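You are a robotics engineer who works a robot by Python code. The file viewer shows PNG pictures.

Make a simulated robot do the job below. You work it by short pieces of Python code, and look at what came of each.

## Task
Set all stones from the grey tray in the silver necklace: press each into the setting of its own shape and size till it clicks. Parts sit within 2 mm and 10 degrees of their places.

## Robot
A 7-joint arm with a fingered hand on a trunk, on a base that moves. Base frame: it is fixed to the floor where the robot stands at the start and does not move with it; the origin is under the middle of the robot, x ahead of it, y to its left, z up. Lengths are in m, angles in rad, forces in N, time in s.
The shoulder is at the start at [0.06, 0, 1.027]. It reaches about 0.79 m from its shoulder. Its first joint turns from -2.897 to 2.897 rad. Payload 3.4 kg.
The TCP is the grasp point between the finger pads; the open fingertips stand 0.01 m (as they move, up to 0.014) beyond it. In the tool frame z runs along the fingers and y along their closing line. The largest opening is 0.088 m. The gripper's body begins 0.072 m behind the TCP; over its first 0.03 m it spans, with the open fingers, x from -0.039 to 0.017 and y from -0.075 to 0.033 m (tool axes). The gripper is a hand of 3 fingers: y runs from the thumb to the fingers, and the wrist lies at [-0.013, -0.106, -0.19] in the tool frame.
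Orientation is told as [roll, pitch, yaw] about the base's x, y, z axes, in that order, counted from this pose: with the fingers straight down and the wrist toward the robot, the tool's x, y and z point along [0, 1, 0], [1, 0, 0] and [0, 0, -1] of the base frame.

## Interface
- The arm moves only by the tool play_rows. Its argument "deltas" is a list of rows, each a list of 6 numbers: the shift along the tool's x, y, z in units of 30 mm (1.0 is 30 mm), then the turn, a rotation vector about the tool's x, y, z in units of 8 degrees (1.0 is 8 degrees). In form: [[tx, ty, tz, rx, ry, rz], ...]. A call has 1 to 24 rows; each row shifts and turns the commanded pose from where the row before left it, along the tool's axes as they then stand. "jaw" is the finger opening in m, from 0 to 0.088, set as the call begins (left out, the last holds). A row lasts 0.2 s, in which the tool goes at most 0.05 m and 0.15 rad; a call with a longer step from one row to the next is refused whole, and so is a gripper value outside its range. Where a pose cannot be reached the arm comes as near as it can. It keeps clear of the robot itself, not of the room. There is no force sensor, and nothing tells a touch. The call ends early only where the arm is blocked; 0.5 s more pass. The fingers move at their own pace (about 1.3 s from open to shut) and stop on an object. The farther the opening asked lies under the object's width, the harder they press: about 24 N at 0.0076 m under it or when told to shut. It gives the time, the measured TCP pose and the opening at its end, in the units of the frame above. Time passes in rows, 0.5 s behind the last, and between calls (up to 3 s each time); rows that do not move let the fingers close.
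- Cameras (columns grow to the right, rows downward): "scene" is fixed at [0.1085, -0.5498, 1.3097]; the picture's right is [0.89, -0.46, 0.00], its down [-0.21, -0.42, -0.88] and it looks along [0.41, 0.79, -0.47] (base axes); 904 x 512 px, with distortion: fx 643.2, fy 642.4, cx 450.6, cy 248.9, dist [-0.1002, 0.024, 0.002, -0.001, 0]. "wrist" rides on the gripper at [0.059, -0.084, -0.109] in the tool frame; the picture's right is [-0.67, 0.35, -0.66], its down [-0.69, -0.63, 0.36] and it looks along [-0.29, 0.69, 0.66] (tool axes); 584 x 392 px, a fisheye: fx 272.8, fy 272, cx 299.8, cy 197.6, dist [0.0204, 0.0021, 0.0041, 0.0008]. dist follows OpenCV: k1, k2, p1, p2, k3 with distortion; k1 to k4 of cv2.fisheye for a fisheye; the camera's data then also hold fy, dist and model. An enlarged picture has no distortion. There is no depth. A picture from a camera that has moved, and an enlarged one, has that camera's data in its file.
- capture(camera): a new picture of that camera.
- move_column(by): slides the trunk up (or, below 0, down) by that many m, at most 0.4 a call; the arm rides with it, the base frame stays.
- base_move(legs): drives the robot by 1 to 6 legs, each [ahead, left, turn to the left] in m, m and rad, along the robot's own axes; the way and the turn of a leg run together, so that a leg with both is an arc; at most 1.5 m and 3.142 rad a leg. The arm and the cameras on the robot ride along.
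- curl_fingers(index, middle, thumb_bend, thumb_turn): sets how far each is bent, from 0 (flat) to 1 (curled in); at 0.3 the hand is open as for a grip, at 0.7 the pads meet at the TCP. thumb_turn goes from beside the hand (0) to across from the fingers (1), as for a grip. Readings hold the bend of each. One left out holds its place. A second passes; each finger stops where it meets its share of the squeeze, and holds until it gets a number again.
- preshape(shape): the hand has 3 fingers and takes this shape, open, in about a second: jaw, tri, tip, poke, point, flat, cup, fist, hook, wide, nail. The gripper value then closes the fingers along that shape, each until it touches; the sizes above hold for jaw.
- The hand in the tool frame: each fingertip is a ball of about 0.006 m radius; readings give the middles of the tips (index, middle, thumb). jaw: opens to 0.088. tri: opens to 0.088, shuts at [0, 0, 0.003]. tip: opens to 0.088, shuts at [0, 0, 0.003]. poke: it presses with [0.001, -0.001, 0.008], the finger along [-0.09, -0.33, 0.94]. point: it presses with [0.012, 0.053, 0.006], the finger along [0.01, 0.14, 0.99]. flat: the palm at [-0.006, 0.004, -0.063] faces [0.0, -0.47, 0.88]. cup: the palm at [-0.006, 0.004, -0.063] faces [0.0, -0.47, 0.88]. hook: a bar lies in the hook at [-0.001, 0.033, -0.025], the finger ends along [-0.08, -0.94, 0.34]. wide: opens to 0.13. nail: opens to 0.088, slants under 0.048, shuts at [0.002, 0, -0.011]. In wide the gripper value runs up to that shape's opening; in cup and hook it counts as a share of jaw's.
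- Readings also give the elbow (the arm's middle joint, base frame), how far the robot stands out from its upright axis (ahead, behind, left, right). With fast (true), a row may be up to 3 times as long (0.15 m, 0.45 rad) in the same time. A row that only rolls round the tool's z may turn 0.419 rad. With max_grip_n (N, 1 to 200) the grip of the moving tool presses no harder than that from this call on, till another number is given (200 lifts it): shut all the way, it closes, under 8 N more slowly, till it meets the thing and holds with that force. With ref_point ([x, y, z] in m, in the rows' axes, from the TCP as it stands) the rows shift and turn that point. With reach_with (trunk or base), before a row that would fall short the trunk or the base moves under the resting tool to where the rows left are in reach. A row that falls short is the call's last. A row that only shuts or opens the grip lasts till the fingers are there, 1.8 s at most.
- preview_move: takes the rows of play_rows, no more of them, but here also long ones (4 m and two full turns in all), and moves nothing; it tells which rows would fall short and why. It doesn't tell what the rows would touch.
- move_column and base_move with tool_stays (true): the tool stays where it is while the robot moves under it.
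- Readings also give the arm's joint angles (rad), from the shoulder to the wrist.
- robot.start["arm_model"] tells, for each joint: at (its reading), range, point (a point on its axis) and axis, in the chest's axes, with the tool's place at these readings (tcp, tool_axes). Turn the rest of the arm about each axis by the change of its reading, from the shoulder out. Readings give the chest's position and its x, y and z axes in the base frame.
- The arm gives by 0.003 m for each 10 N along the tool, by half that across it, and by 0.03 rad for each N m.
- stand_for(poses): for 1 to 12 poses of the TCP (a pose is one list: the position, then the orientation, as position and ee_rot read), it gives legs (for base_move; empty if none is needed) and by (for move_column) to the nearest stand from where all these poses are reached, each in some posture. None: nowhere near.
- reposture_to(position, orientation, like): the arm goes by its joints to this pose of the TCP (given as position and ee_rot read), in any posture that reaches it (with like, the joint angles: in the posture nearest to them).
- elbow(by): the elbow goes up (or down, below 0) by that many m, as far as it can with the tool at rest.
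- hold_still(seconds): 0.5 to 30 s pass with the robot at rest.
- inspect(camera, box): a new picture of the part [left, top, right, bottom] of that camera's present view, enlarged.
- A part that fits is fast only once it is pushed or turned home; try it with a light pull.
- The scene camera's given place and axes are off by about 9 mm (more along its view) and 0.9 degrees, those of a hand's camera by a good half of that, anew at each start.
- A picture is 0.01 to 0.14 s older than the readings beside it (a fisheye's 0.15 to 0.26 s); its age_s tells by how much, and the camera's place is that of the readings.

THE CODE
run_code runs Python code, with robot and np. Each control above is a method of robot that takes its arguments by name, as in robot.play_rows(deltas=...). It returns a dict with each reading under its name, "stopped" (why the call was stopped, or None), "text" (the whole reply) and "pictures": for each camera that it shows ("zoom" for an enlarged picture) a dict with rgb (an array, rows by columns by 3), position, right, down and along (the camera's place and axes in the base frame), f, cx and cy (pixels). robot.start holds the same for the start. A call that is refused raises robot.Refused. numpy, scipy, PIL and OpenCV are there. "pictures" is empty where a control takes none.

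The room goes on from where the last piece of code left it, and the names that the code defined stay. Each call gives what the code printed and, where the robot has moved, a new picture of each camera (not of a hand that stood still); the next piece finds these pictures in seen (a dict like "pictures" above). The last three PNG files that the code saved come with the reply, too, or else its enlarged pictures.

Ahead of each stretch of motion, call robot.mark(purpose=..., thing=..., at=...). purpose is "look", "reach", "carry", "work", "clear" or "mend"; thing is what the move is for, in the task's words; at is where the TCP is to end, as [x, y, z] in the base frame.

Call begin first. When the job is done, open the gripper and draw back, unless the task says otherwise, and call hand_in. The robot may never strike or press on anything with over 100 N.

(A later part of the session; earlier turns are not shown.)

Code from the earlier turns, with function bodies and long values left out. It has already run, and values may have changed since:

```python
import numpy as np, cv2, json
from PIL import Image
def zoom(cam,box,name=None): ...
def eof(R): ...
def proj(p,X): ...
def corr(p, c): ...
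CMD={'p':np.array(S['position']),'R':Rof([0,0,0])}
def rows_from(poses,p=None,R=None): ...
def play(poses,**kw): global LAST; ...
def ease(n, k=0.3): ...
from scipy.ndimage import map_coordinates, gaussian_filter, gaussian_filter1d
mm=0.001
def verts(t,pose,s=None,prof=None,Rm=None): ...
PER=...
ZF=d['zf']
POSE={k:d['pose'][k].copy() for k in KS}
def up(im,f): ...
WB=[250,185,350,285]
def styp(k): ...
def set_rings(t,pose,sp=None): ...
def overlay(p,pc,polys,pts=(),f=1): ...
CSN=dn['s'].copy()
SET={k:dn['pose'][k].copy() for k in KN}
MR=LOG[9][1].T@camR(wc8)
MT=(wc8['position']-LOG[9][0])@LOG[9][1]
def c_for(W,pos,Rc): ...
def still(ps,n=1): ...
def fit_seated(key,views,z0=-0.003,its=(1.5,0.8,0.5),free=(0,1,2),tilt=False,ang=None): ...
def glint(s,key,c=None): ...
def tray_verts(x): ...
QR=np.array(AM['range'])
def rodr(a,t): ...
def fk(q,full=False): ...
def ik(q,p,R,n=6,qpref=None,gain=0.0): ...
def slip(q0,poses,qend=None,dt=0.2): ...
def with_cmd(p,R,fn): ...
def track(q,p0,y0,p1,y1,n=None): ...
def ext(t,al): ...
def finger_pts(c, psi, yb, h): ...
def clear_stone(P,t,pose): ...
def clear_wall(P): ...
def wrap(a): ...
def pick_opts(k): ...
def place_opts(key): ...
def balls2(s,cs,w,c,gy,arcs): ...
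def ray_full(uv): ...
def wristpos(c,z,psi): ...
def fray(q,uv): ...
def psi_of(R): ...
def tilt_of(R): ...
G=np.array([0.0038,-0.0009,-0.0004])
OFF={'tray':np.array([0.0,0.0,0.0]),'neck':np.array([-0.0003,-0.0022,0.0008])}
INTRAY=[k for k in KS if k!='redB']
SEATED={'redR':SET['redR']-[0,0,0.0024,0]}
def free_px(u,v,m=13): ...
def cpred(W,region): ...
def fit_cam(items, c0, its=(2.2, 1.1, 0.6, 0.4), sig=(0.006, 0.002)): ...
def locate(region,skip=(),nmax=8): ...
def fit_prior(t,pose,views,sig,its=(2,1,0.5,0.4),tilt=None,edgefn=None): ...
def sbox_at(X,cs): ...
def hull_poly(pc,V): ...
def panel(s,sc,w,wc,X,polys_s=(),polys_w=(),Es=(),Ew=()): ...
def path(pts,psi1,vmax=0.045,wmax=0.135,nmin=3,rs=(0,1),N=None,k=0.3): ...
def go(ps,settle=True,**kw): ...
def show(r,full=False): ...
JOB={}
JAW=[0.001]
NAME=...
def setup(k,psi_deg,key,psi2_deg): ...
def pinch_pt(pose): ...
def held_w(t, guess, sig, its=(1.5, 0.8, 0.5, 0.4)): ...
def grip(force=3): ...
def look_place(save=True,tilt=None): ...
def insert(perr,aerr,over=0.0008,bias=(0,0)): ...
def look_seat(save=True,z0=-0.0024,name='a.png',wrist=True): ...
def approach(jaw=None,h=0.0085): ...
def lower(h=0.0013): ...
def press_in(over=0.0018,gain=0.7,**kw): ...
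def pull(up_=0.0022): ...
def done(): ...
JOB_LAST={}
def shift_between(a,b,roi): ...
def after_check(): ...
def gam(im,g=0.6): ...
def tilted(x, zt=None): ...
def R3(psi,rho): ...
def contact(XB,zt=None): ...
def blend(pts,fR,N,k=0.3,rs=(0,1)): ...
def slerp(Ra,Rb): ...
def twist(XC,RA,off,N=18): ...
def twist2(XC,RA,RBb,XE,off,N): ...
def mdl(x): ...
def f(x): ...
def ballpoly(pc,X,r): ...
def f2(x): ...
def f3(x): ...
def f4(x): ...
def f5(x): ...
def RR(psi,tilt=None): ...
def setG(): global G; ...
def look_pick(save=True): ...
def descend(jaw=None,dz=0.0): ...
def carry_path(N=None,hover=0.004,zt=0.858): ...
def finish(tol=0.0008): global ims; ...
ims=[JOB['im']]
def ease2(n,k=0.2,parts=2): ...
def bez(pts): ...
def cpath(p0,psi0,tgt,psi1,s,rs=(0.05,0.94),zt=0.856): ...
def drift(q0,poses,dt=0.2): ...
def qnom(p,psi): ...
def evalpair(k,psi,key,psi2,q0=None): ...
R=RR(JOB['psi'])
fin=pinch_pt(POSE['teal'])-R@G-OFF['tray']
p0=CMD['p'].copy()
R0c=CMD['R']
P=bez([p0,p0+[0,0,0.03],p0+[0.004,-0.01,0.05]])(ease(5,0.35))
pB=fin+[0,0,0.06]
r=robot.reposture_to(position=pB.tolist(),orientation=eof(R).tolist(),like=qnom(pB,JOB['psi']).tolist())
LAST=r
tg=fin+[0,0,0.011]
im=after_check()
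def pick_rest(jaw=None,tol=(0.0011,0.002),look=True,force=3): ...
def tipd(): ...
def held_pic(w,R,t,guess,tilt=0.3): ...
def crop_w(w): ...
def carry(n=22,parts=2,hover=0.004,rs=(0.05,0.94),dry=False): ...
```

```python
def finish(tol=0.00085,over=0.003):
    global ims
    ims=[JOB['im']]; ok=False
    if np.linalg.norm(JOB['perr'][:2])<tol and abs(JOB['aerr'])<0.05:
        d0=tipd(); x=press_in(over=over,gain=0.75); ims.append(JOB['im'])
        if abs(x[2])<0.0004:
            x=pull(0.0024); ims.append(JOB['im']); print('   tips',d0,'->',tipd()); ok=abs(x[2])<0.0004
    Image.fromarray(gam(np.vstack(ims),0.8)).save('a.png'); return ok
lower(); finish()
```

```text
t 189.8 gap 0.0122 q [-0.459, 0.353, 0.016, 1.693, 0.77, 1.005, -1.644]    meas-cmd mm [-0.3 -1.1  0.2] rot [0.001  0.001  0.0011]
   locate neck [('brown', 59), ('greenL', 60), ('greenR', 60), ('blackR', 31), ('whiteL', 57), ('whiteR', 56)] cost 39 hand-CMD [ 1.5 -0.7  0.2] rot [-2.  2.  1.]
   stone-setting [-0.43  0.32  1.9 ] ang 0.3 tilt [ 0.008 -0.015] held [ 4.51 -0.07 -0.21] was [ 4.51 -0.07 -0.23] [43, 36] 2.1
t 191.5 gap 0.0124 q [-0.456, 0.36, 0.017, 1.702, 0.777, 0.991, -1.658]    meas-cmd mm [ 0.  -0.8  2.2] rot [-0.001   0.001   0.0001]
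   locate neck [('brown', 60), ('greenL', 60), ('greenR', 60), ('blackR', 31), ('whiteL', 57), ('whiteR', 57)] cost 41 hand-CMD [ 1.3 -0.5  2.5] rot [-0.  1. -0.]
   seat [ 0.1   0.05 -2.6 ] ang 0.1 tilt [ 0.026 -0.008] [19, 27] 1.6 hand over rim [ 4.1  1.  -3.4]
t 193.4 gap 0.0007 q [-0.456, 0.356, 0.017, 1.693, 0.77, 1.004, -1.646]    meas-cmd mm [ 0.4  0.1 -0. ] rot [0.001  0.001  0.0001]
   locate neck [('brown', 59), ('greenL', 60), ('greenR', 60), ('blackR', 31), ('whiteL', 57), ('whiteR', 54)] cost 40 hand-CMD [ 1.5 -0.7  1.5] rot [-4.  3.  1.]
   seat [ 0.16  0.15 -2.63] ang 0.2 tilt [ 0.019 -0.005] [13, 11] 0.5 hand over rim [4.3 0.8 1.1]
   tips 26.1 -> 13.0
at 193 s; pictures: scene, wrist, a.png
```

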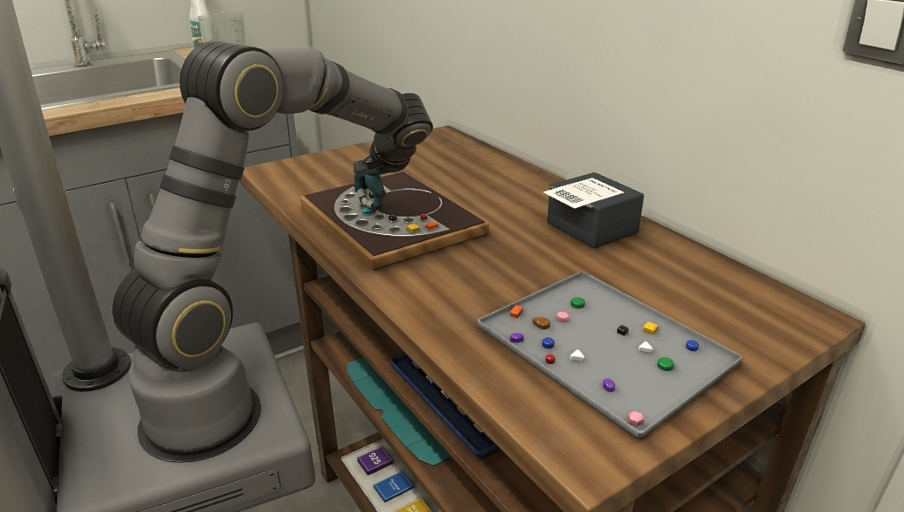

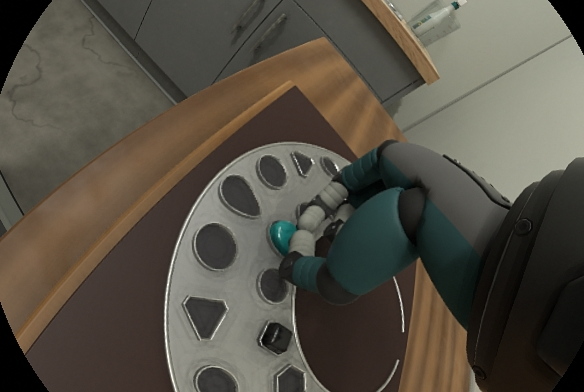

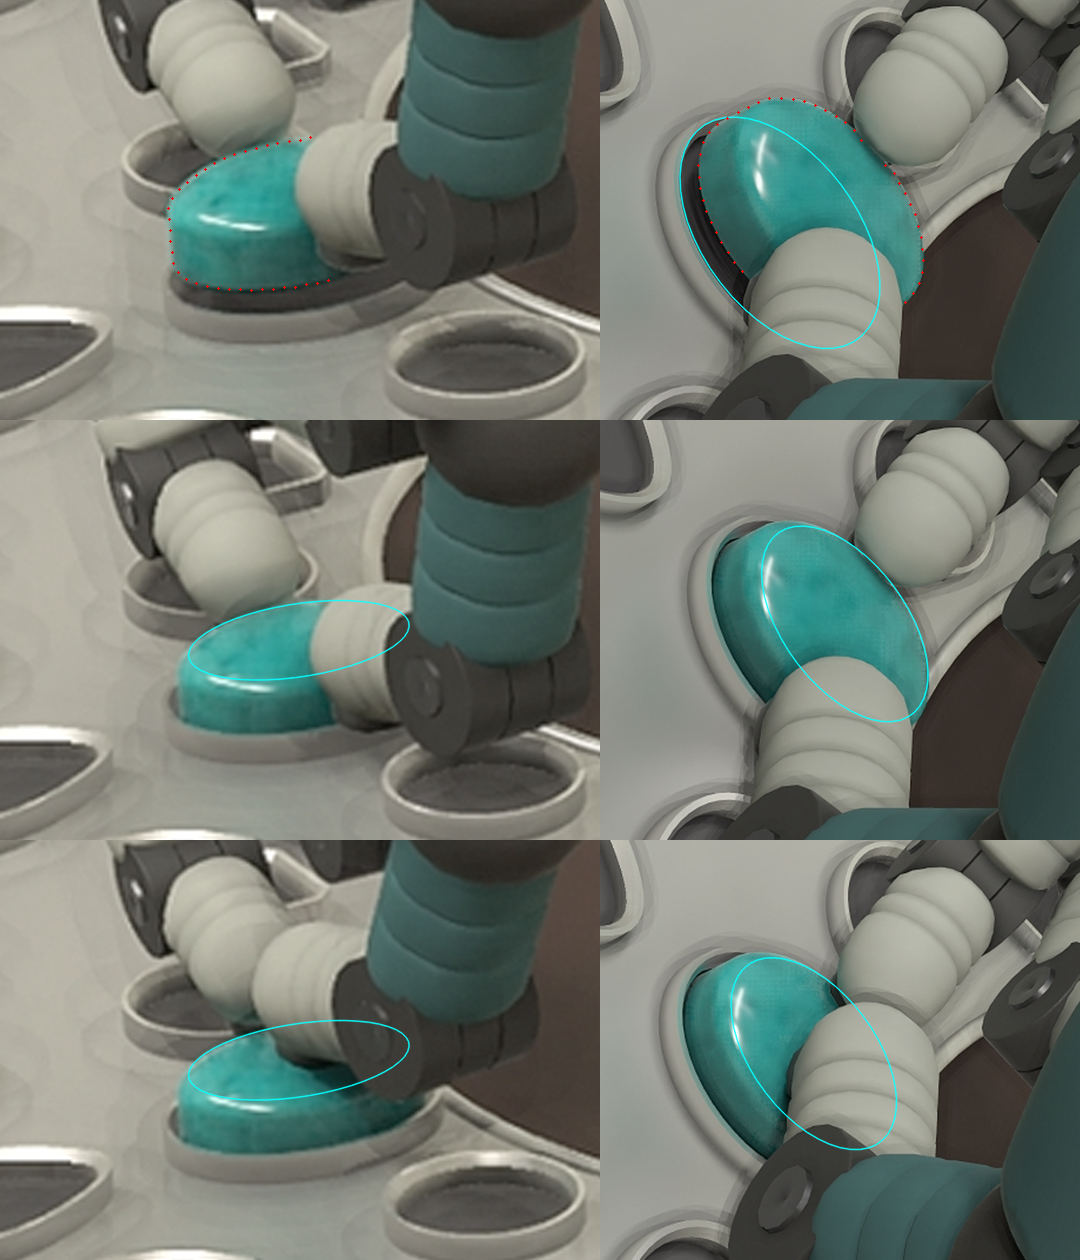

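```python
def done():
    key=JOB['key']; SEATED[key]=SET[key]-[0,0,0.00245,0]; JOB_LAST.update(key=key,s=JOB['s'],ims=list(ims))
done()
for d in (35.4,32,30,28):
    c=POSE['orangeA'][:2]; P=np.vstack([finger_pts(c,np.radians(d),0.01+0.0075,ZF+0.0100),finger_pts(c,np.radians(d),0.01+0.0035,ZF+0.0110)]); print(d,round(clear_wall(P)*1000,1))
TILT=-0.045
setup('orangeA',35,'orangeL',7.5); JOB['psi']-=np.radians(3.5); JOB['skew']=-np.radians(3.5)
approach(jaw=0.0235); look_pick(); Image.fromarray(after_check()).save('b.png')
```

```text
35.4 -0.5
32 0.3
30 0.8
28 1.4
orangeA -> orangeL psi [35.4  7.5] w 19.8 wall -0.5 tray nbrs []
   rows 15 max dq 0.07 margin 0.57 every row is in reach

t 197.3 gap 0.0237 q [-0.045, 0.216, -0.443, 1.983, 0.998, 0.77, -1.607]    meas-cmd mm [ 1.7  0.4 -0.8] rot [ 0.     -0.      0.0036]
   locate tray [('purpleA', 51), ('blueA', 60), ('blackA', 59), ('whiteB', 47), ('yellowA', 60), ('greenB', 51)] cost 12 hand-CMD [ 1.  -0.2 -1.8] rot [ 0. -3.  0.]
   stone-map [-0.06 -0.07  0.21] 0.1 [44, 36] 1.8
   to go [-1.39 -0.65 -7.47] dpsi 3.6
   after teal z -2.5 32 0.6
at 197 s; pictures: scene, wrist, a.png, b.png
```

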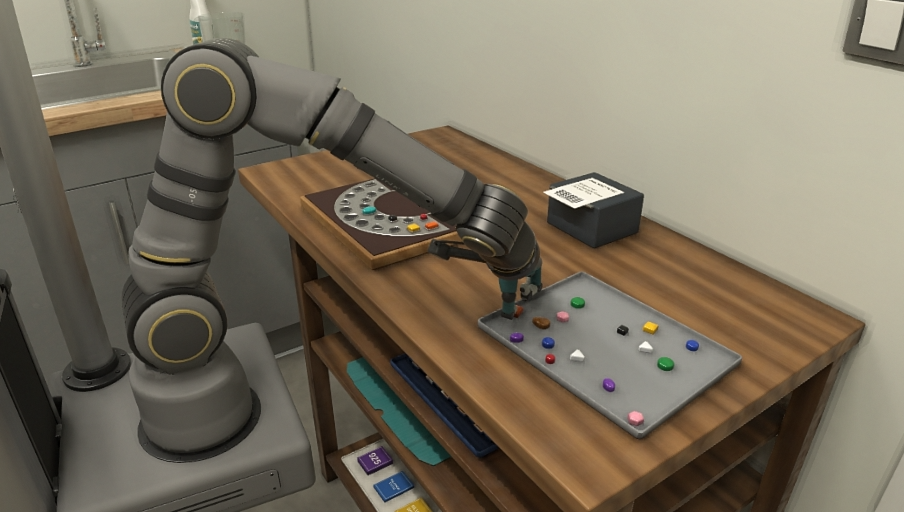

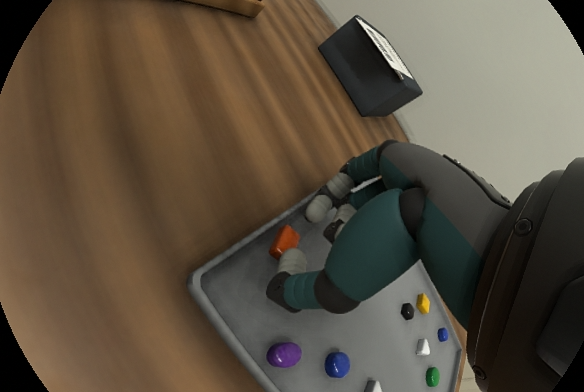

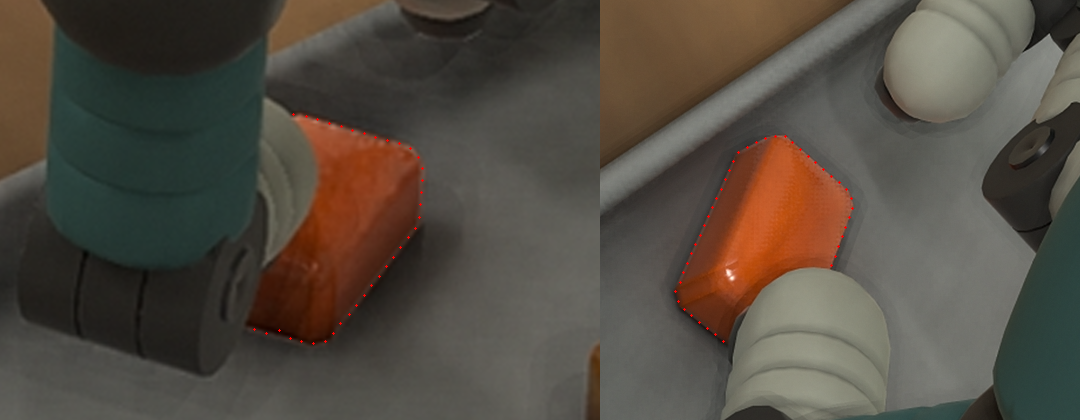

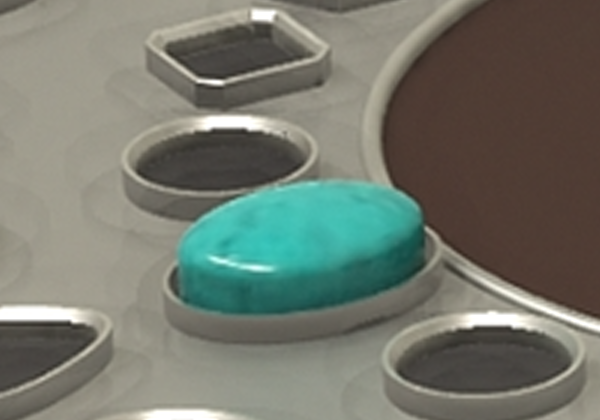

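```python
JOB['dpsi']=0.0
if pick_rest(look=False):
    for rs,parts in [((0.05,0.94),2),((0.05,0.94),3),((0.03,0.5),2),((0.5,0.97),2)]: carry(parts=parts,rs=rs,dry=True)
```

```text
t 198.8 gap 0.0237 q [-0.037, 0.229, -0.438, 1.995, 1.025, 0.761, -1.641]    meas-cmd mm [ 1.3 -0.7 -1.2] rot [-0.003  -0.001   0.0006]
   locate tray [('purpleA', 50), ('blueA', 60), ('blackA', 60), ('whiteB', 47), ('greenB', 52)] cost 10 hand-CMD [ 1.1 -0.5 -1.9] rot [-1. -3. -0.]
   stone-map [-0.12 -0.09  0.13] 0.1 [47, 36] 1.9
   to go [-0.23  0.26  0.  ] dpsi 3.6
   in tool axes [ 0.34 -0.06 -0.01]
t 200.1 gap 0.0158 q [-0.037, 0.229, -0.438, 1.995, 1.025, 0.761, -1.641]    meas-cmd mm [ 1.2 -0.7 -1.2] rot [-0.003  -0.001   0.0016]
   before [ 4.14  0.06 -0.81] 3.6 gripped [ 4.56 -0.07 -0.87] 4.7 43 2.8
   tips 29.0
   model down 0.052 end [-0.014  0.012  0.042] dq 0.15 margin 0.43 qend [-0.91  0.56  0.09  1.39 -0.78  0.88  1.31]
   model down 0.035 end [-0.008  0.008  0.028] dq 0.1 margin 0.43 qend [-0.91  0.56  0.09  1.39 -0.77  0.88  1.31]
   model down 0.073 end [ 0.002 -0.013  0.06 ] dq 0.2 margin 0.41 qend [-0.8   0.57  0.24  1.39 -0.87  0.91  1.35]
   model down 0.048 end [-0.027  0.018  0.041] dq 0.17 margin 0.46 qend [-1.06  0.56 -0.12  1.39 -0.64  0.83  1.24]
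at 200 s; pictures: scene, wrist, a.png
```

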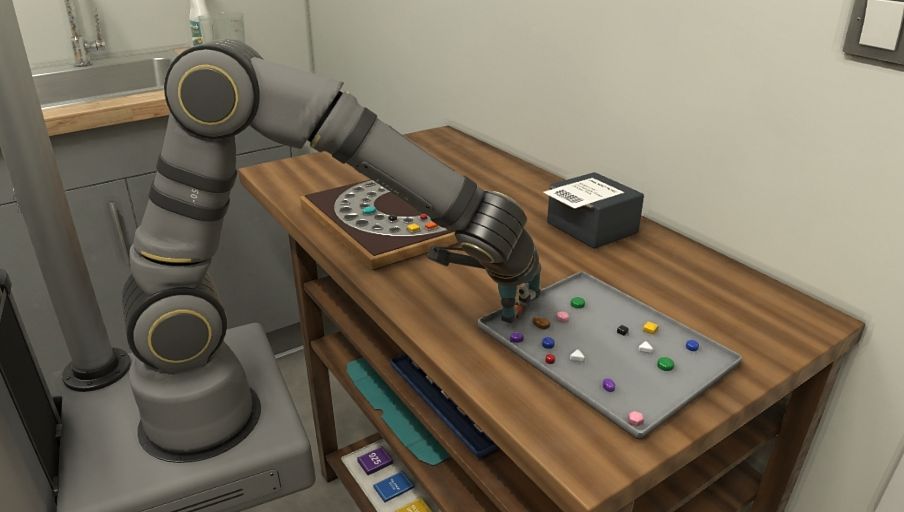

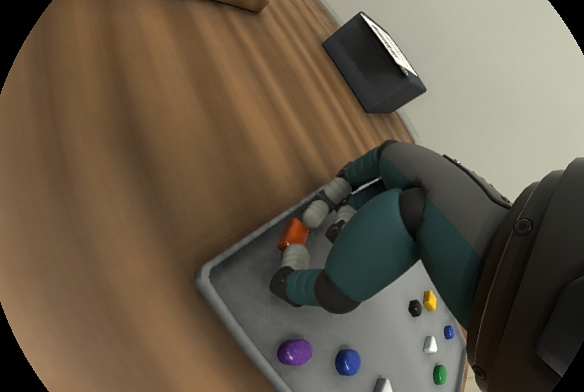

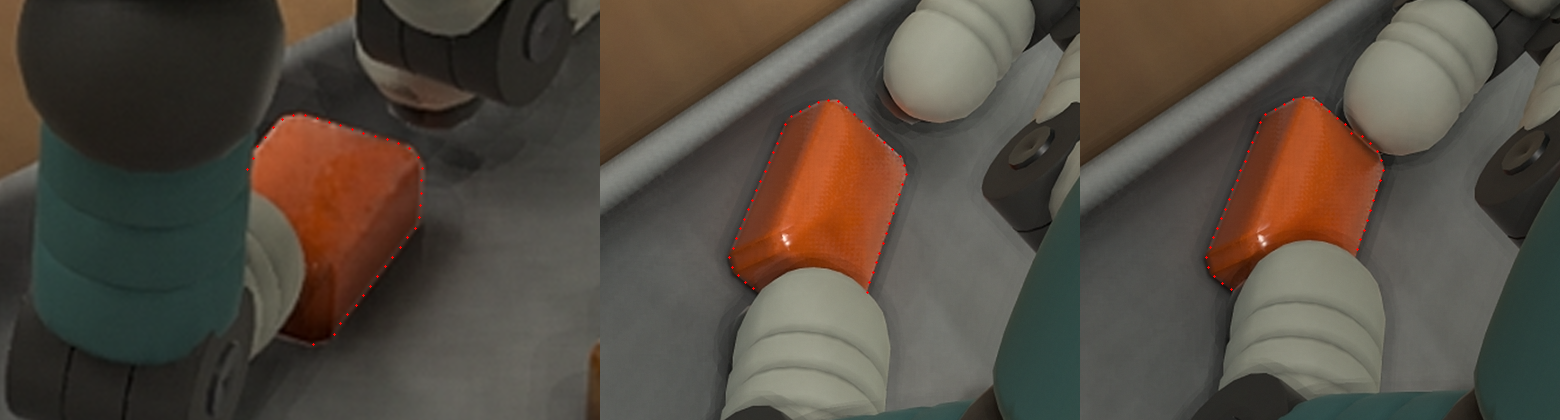

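```python
def timing(p0,psi0,tgt,psi1,rs,n,parts,q0):
    u_=np.linspace(0,1,121); ps=cpath(p0,psi0,tgt,psi1,u_,rs=rs); S,_,_=drift(q0,ps,dt=1/120)
    d=np.diff(S,axis=0); a=np.maximum(d[:,2],0)+0.25*np.abs(d[:,0]); a=gaussian_filter1d(a,5,mode='nearest'); a=np.sqrt(a+0.5*a.mean()); T=np.r_[0,np.cumsum(a)]; T/=T[-1]
    return np.interp(ease2(n*parts,0.15,parts),T,u_)
def carry(n=22,parts=2,hover=0.004,rs=(0.05,0.94),dry=False):
    key=JOB['key']; h=JOB['held']; t=JOB['t']
    comp=wrap(h[1]+JOB['al'])-(np.radians(1.0) if t in('orange','yellow','black','pink','white') else 0) if t in PER else 0
    psi1=JOB['psi2']-comp; R=RR(psi1); fin=SET[key][:3]-R@(h[0]*[1,1,0]+[0,0,0.0])-OFF['neck']; tgt=fin+[0,0,hover]; q0=np.array(LAST['joint angles'])
    ps=cpath(CMD['p'],psi_of(CMD['R']),tgt,psi1,timing(CMD['p'],psi_of(CMD['R']),tgt,psi1,rs,n,parts,q0),rs=rs)
    S,dd,qs=drift(q0,[(CMD['p'],CMD['R'])]+ps)
    print('   model down',round(dd,3),'end',S[-1].round(3),'dq',np.abs(np.diff(qs,axis=0)).max().round(2),'margin',np.minimum(qs-QR[:,0],QR[:,1]-qs).min().round(2),'qend',qs[-1].round(2))
    if dry: return ps
    pv=robot.preview_move(deltas=rows_from(ps[parts-1::parts]))['text']; assert pv.startswith('every row'),pv
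    robot.mark(purpose='carry',thing=NAME[t],at=(fin-[0,0,0.0024]).tolist())
    if JOB['k'] in INTRAY: INTRAY.remove(JOB['k'])
    pics=[(zoom('wrist',WB),CMD['R'])]; d0=tipd(); JOB['pics']=pics
    for i in range(parts):
        seg=ps[i*n:(i+1)*n]; r=play(still(seg,24-n) if i==parts-1 else seg)
        if r['stopped']: raise RuntimeError('stopped')
        if tipd()<d0-4: raise RuntimeError('dropped')
        if i==parts-1: robot.hold_still(seconds=0.5)
        pics.append((zoom('wrist',WB),CMD['R']))
    for w,Q in pics: print('   held',*held_pic(w,Q,t,h))
    Image.fromarray(gam(np.hstack([crop_w(w)[:,40:440] for w,Q in pics][-4:]),0.8)).save('b.png')
OFF['neck']=np.array([0.6,-1.0,-0.2])*mm
carry(parts=2,dry=True); carry(parts=3); look_place(tilt=0.3)
```

```text
model down 0.043 end [-0.008  0.03   0.029] dq 0.11 margin 0.43 qend [-0.91  0.57  0.09  1.38 -0.78  0.89  1.32]
   model down 0.028 end [-0.006  0.021  0.018] dq 0.07 margin 0.43 qend [-0.91  0.57  0.09  1.38 -0.77  0.89  1.32]
t 205.0 gap 0.0149 q [-0.316, -0.026, -0.239, 2.126, 0.52, 0.431, -0.749]    meas-cmd mm [ 0.7  1.3 -1. ] rot [ 0.001  -0.      0.0052]
t 209.7 gap 0.0148 q [-0.482, 0.042, 0.021, 2.025, -0.36, 0.419, 0.506]    meas-cmd mm [1.1 0.8 0.6] rot [-0.001  -0.002   0.0047]
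t 214.8 gap 0.0137 q [-0.906, 0.565, 0.082, 1.375, -0.77, 0.883, 1.307]    meas-cmd mm [ 0.2  0.3 -0. ] rot [ 0.     -0.001   0.0026]
   held [ 4.55 -0.08 -0.99] [-0.02 -0.02 -0.  ]
   held [ 4.9  -0.63 -0.75] [-0.06  0.01  0.  ]
   held [ 4.78 -0.48 -0.55] [-0.07  0.    0.  ]
   held [ 5.04 -0.39  0.02] [-0.02 -0.02 -0.  ]
   locate neck [('purpleL', 60), ('blackL', 60), ('pinkR', 57), ('redR', 34), ('orangeR', 33)] cost 18 hand-CMD [-0.8 -0.2  0.9] rot [2. 4. 2.]
   stone-setting [-1.48  1.21  4.67] ang 2.5 tilt [ 0.025 -0.013] held [ 4.98 -0.14  0.45] was [ 4.56 -0.07 -0.87] [41, 47] 4.3
at 215 s; pictures: scene, wrist, b.png, a.png
```

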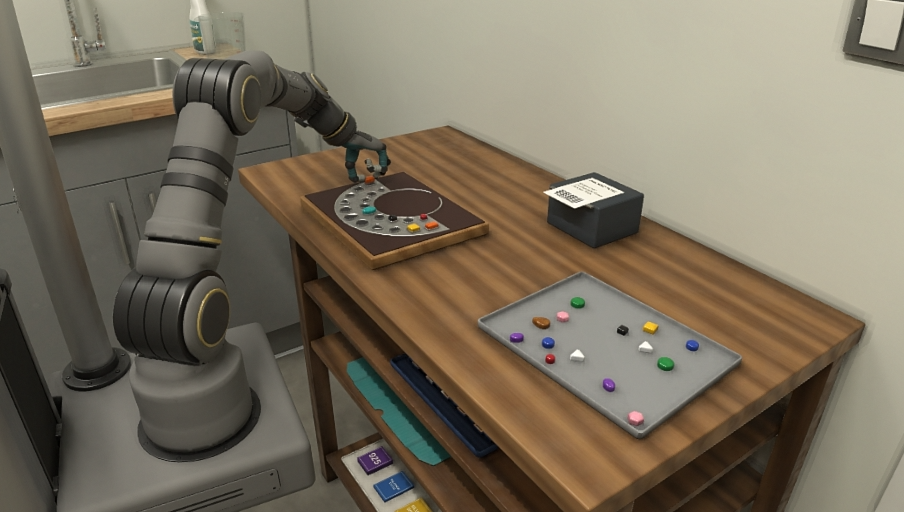

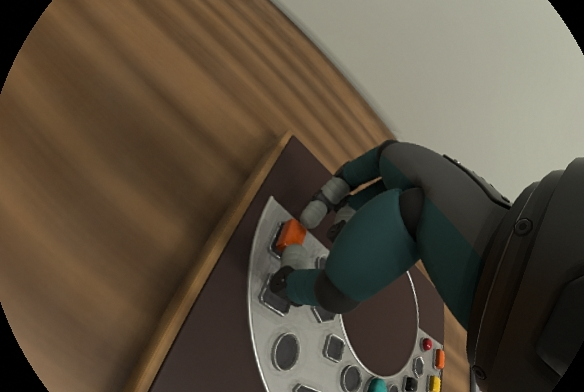

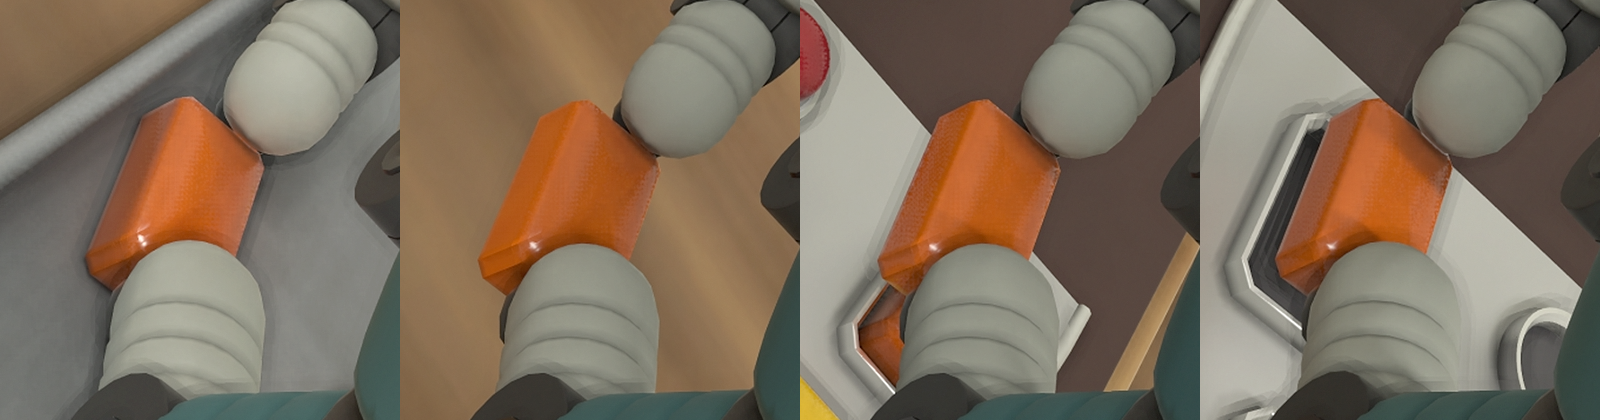

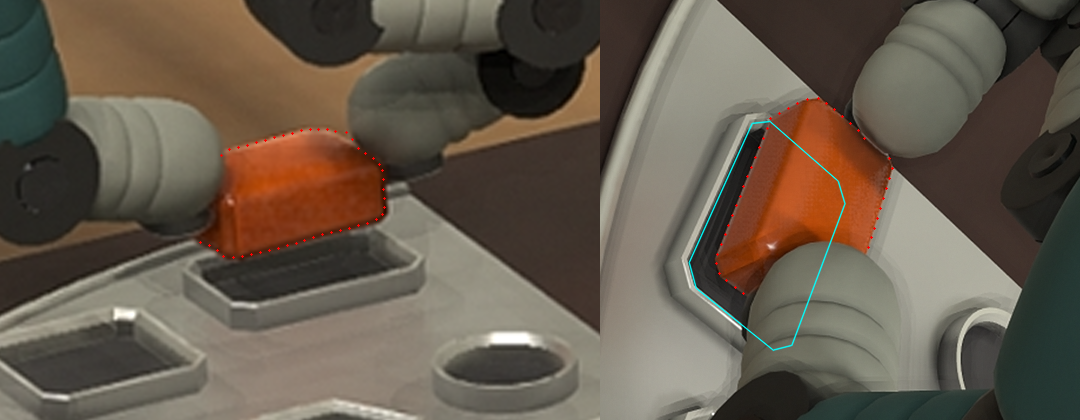

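```python
lower(); finish(over=0.0035)
```

```text
t 216.5 gap 0.0137 q [-0.92, 0.581, 0.07, 1.365, -0.775, 0.904, 1.347]    meas-cmd mm [-1.2  1.5 -0.5] rot [-0.001  -0.001   0.0061]
   locate neck [('purpleL', 60), ('blackL', 60), ('blueL', 60), ('pinkR', 57), ('redR', 34), ('yellowR', 33)] cost 26 hand-CMD [-1.3 -0.4  0.1] rot [ 1. -3.  7.]
   stone-setting [-0.66 -0.01  0.67] ang -0.5 tilt [ 0.018 -0.01 ] held [ 5.17 -0.26  0.24] was [ 4.98 -0.14  0.45] [42, 47] 3.9
t 218.2 gap 0.0141 q [-0.922, 0.588, 0.068, 1.365, -0.78, 0.895, 1.356]    meas-cmd mm [-0.2  1.   1.7] rot [ 0.001  -0.003   0.0061]
   locate neck [('purpleL', 60), ('blackL', 60), ('blueL', 60), ('pinkR', 56), ('yellowR', 33)] cost 23 hand-CMD [-1.2 -0.2  3. ] rot [ 2. -7.  7.]
   seat [ 0.02  0.09 -2.07] ang -1.2 tilt [0.027 0.009] [25, 23] 2.8 hand over rim [ 0.4 -4.9 -2.7]
t 220.1 gap 0.001 q [-0.92, 0.586, 0.07, 1.354, -0.771, 0.908, 1.342]    meas-cmd mm [-0.3  1.9  0.7] rot [-0.001  -0.001   0.0081]
   locate neck [('purpleL', 60), ('blackL', 60), ('blueL', 60), ('pinkR', 58), ('redR', 35), ('yellowR', 33)] cost 26 hand-CMD [-0.9  0.5  1.4] rot [ 1. -3.  7.]
   seat [ 0.18  0.22 -2.35] ang -0.8 tilt [ 0.028 -0.045] [19, 7] 1.9 hand over rim [ 0.6 -4.3  1.5]
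   tips 27.5 -> 11.3
at 220 s; pictures: scene, wrist, a.png
```

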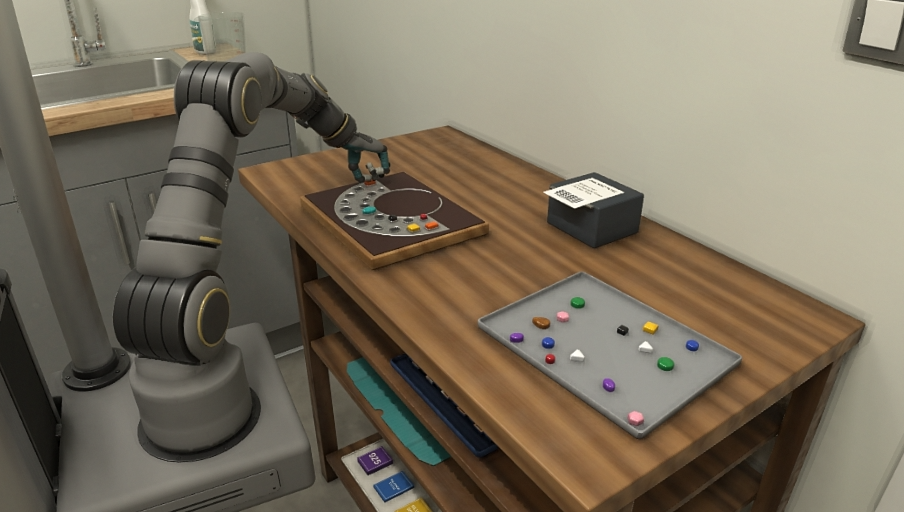

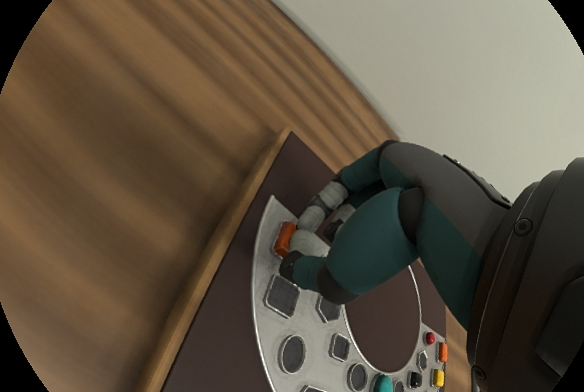

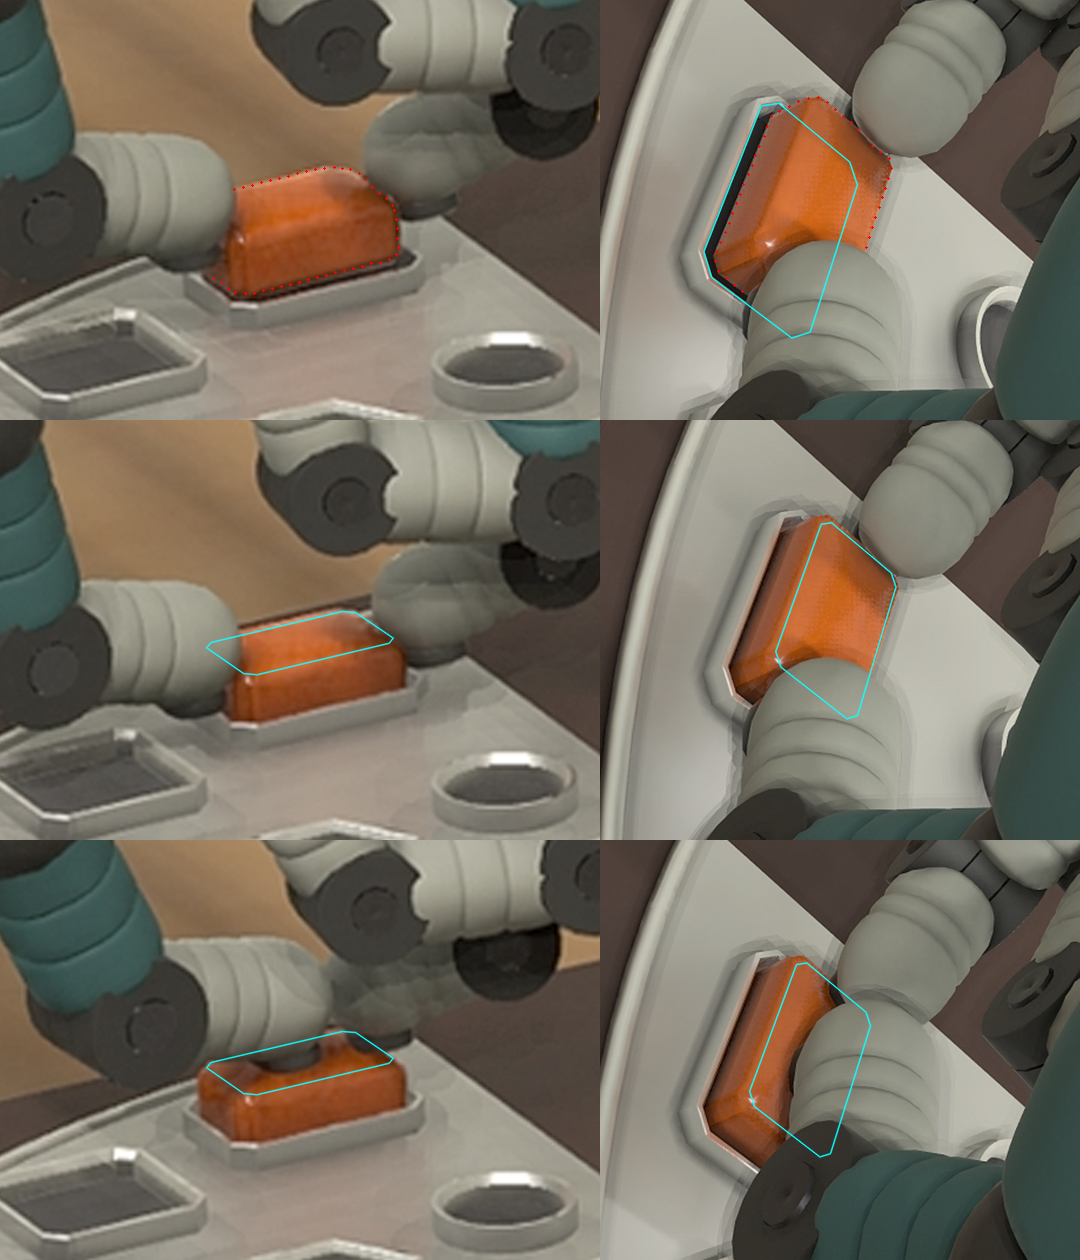

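```python
def seatview(key,f=4,h=55,wd=70):
    s=zoom('scene',sbox_at(SET[key][:3],CSN)); sc=corr(s,CSN); t=styp(key); V=verts(t,SET[key]-[0,0,0.00245,0]); n=len(V)//3
    u,v=(proj(sc,SET[key][:3])[0]*f).astype(int); rings=set_rings(t,SET[key])
    a=np.pad(gam(up(s['rgb'],f),0.7),((600,600),(600,600),(0,0)))[v+600-h*f:v+600+(h-20)*f,u+600-wd*f:u+600+wd*f]
    b=np.pad(gam(overlay(s,sc,[V[n:2*n]]+list(rings),[],f),0.7),((600,600),(600,600),(0,0)))[v+600-h*f:v+600+(h-20)*f,u+600-wd*f:u+600+wd*f]
    x,o,ED=fit_seated(key,[(s,sc)],-0.0024,free=(2,),its=(1.0,0.6,0.4)); print(key,round((x[0]-0.0024)*1000,2),len(ED[0][0]),round(o.cost,1))
    return np.hstack([a,b])
Image.fromarray(np.vstack([seatview('orangeL'),seatview('orangeR')])).save('a.png')
```

```text
orangeL -2.77 22 2.3
orangeR -2.23 33 0.7
at 220 s; pictures: a.png
```

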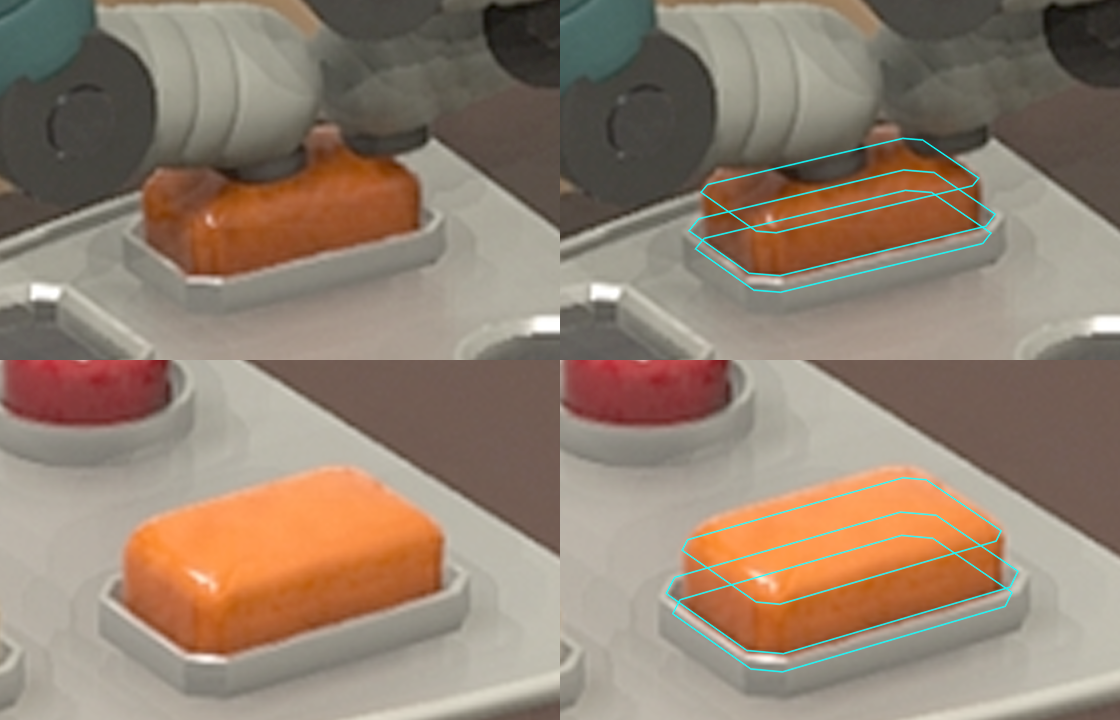

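```python
done(); TILT=-0.03; OFF['tray']=np.array([0.3,-0.7,-1.3])*mm
setup('yellowA',24,'yellowL',97.5); approach(jaw=0.0195); look_pick(False); Image.fromarray(after_check()).save('b.png')
if np.linalg.norm(JOB['err'][:2])<0.003: pick_rest(look=False)
else: Image.fromarray(JOB['im']).save('a.png')
```

```text
yellowA -> yellowL psi [24.5 97.5] w 15.8 wall 2.9 tray nbrs []
   rows 21 max dq 0.32 margin 0.72 every row is in reach

t 225.4 gap 0.0184 q [0.557, 0.822, 0.192, 1.037, 0.482, 0.895, -1.114]    meas-cmd mm [ 0.2  0.4 -1. ] rot [ 0.001  -0.003   0.0031]
   locate tray [('blackA', 50), ('whiteB', 41), ('greenA', 56), ('pinkA', 60)] cost 8 hand-CMD [ 0.5 -0.9 -1.4] rot [ 2. -5.  0.]
   stone-map [-0.12 -0.08  0.14] 0.0 [43, 27] 2.5
   to go [-0.33  0.09 -8.22] dpsi 0.0
   after orangeL z -2.4 0 0.0
t 227.3 gap 0.0184 q [0.56, 0.826, 0.197, 1.058, 0.485, 0.874, -1.127]    meas-cmd mm [-0.4  1.  -1.4] rot [ 0.001  -0.003   0.0031]
   locate tray [('blackA', 55), ('whiteB', 44), ('greenA', 55), ('pinkA', 60)] cost 9 hand-CMD [ 0.3 -0.4 -1.4] rot [ 2. -5.  1.]
   stone-map [-0.06 -0.07  0.15] 0.3 [44, 27] 3.6
   to go [ 0.24 -0.44 -0.03] dpsi 0.2
   in tool axes [-0.5   0.03  0.03]
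t 228.3 gap 0.0105 q [0.56, 0.826, 0.197, 1.058, 0.485, 0.874, -1.127]    meas-cmd mm [-0.4  1.1 -1.4] rot [ 0.001  -0.003   0.0031]
   before [ 3.3  -0.38 -0.77] 0.2 gripped [ 3.91 -0.75 -0.85] 1.0 40 2.8
   tips 24.4
at 228 s; pictures: scene, wrist, b.png, a.png
```

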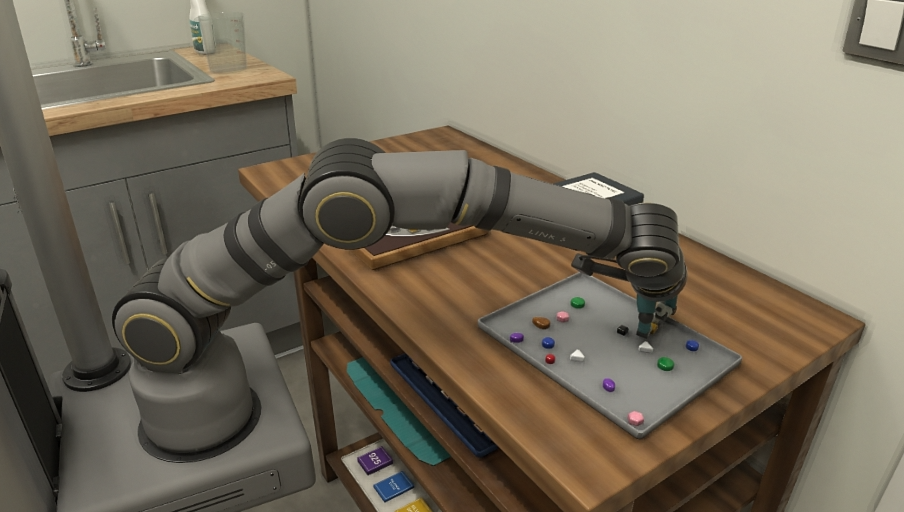

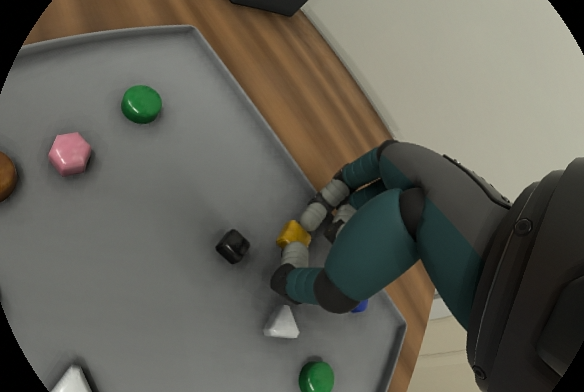

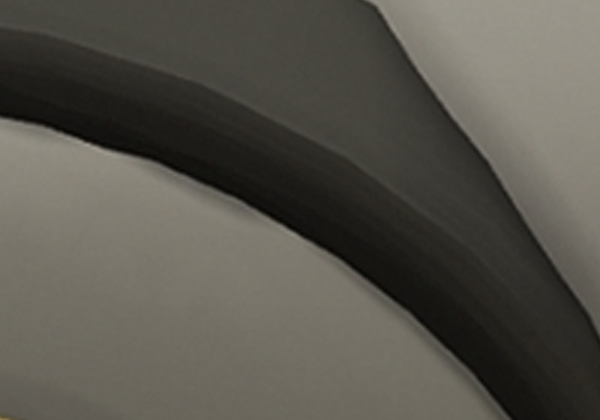

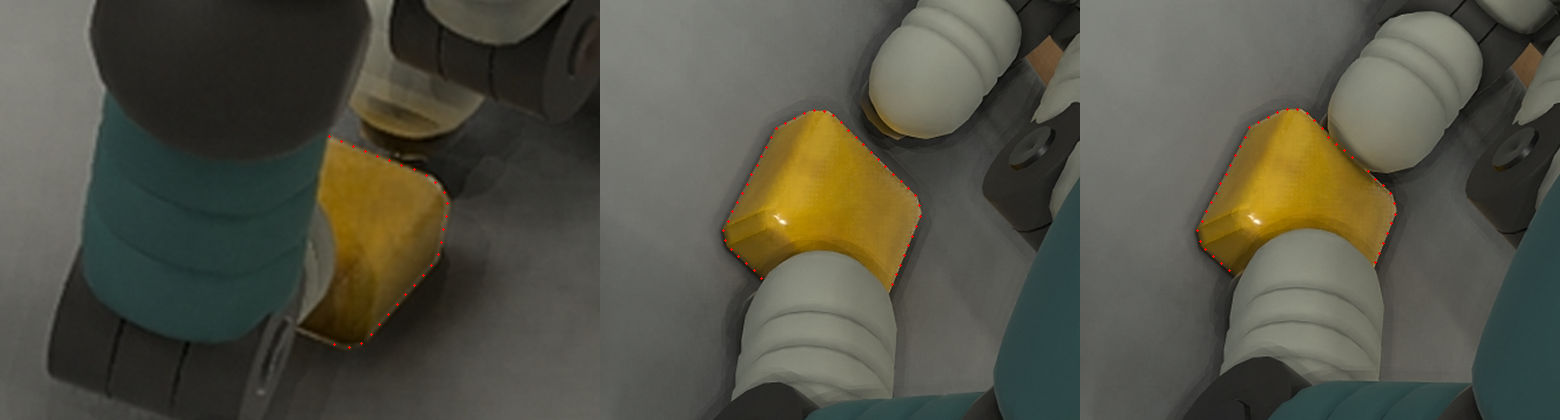

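```python
def place(parts=2,over=0.0032,**kw):
    carry(parts=parts,**kw); look_place(True,tilt=0.3)
    if np.linalg.norm(JOB['perr'][:2])<0.003 and abs(JOB['aerr'])<0.15 and 0.002<JOB['perr'][2]<0.007:
        lower(); return finish(over=over)
OFF['neck']=np.array([1.0,-0.8,0.0])*mm
print(place())
```

```text
model down 0.001 end [-0.069  0.081 -0.027] dq 0.07 margin 0.91 qend [-0.26  0.68  0.61  1.31  0.25  0.88 -1.15]
t 233.3 gap 0.0101 q [0.323, 0.374, 0.52, 1.642, 0.513, 0.866, -1.3]    meas-cmd mm [-0.3  0.9 -0.2] rot [0.003  0.002  0.0025]
t 238.7 gap 0.0101 q [-0.25, 0.682, 0.618, 1.307, 0.248, 0.883, -1.143]    meas-cmd mm [-2.2  0.5  0.3] rot [0.001  0.     0.0013]
   held [ 4.03 -1.09 -1.27] [ 0.   -0.02 -0.  ]
   held [ 3.47 -0.93 -0.63] [-0.02 -0.08 -0.  ]
   held [ 3.39 -0.96 -0.6 ] [-0.02 -0.09 -0.  ]
   locate neck [('purpleL', 58), ('blackL', 59), ('whiteL', 59), ('blueL', 56), ('greenL', 57), ('brown', 38)] cost 44 hand-CMD [ 0.9 -0.1  0.3] rot [ 1. -9. -2.]
   stone-setting [0.29 0.31 5.07] ang 0.1 tilt [ 0.025 -0.1  ] held [ 3.52 -1.17 -0.85] was [ 3.91 -0.75 -0.85] [41, 33] 2.9
t 240.5 gap 0.0101 q [-0.248, 0.682, 0.618, 1.316, 0.248, 0.874, -1.147]    meas-cmd mm [-1.2  0.8 -0.2] rot [0.001  0.     0.0013]
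   locate neck [('purpleL', 57), ('blackL', 58), ('whiteL', 59), ('blueL', 55), ('greenL', 59), ('brown', 36)] cost 45 hand-CMD [0.5 0.2 1. ] rot [ 1. -8. -2.]
   stone-setting [-0.37  0.3   2.07] ang 0.2 tilt [ 0.023 -0.097] held [ 3.53 -1.22 -0.9 ] was [ 3.52 -1.17 -0.85] [41, 33] 2.9
t 242.2 gap 0.0108 q [-0.243, 0.689, 0.62, 1.326, 0.25, 0.862, -1.157]    meas-cmd mm [-1.9 -0.   3.6] rot [ 0.     -0.002   0.0003]
   locate neck [('purpleL', 57), ('blackL', 55), ('whiteL', 58), ('blueL', 56), ('greenL', 58), ('brown', 38)] cost 45 hand-CMD [ 0.5 -0.3  3.5] rot [ 3. -9. -2.]
   seat [ 0.12 -0.55 -1.84] ang -0.1 tilt [-0.027 -0.014] [19, 25] 2.7 hand over rim [ 3.2  1.2 -4. ]
False
at 242 s; pictures: scene, wrist, b.png, a.png
```

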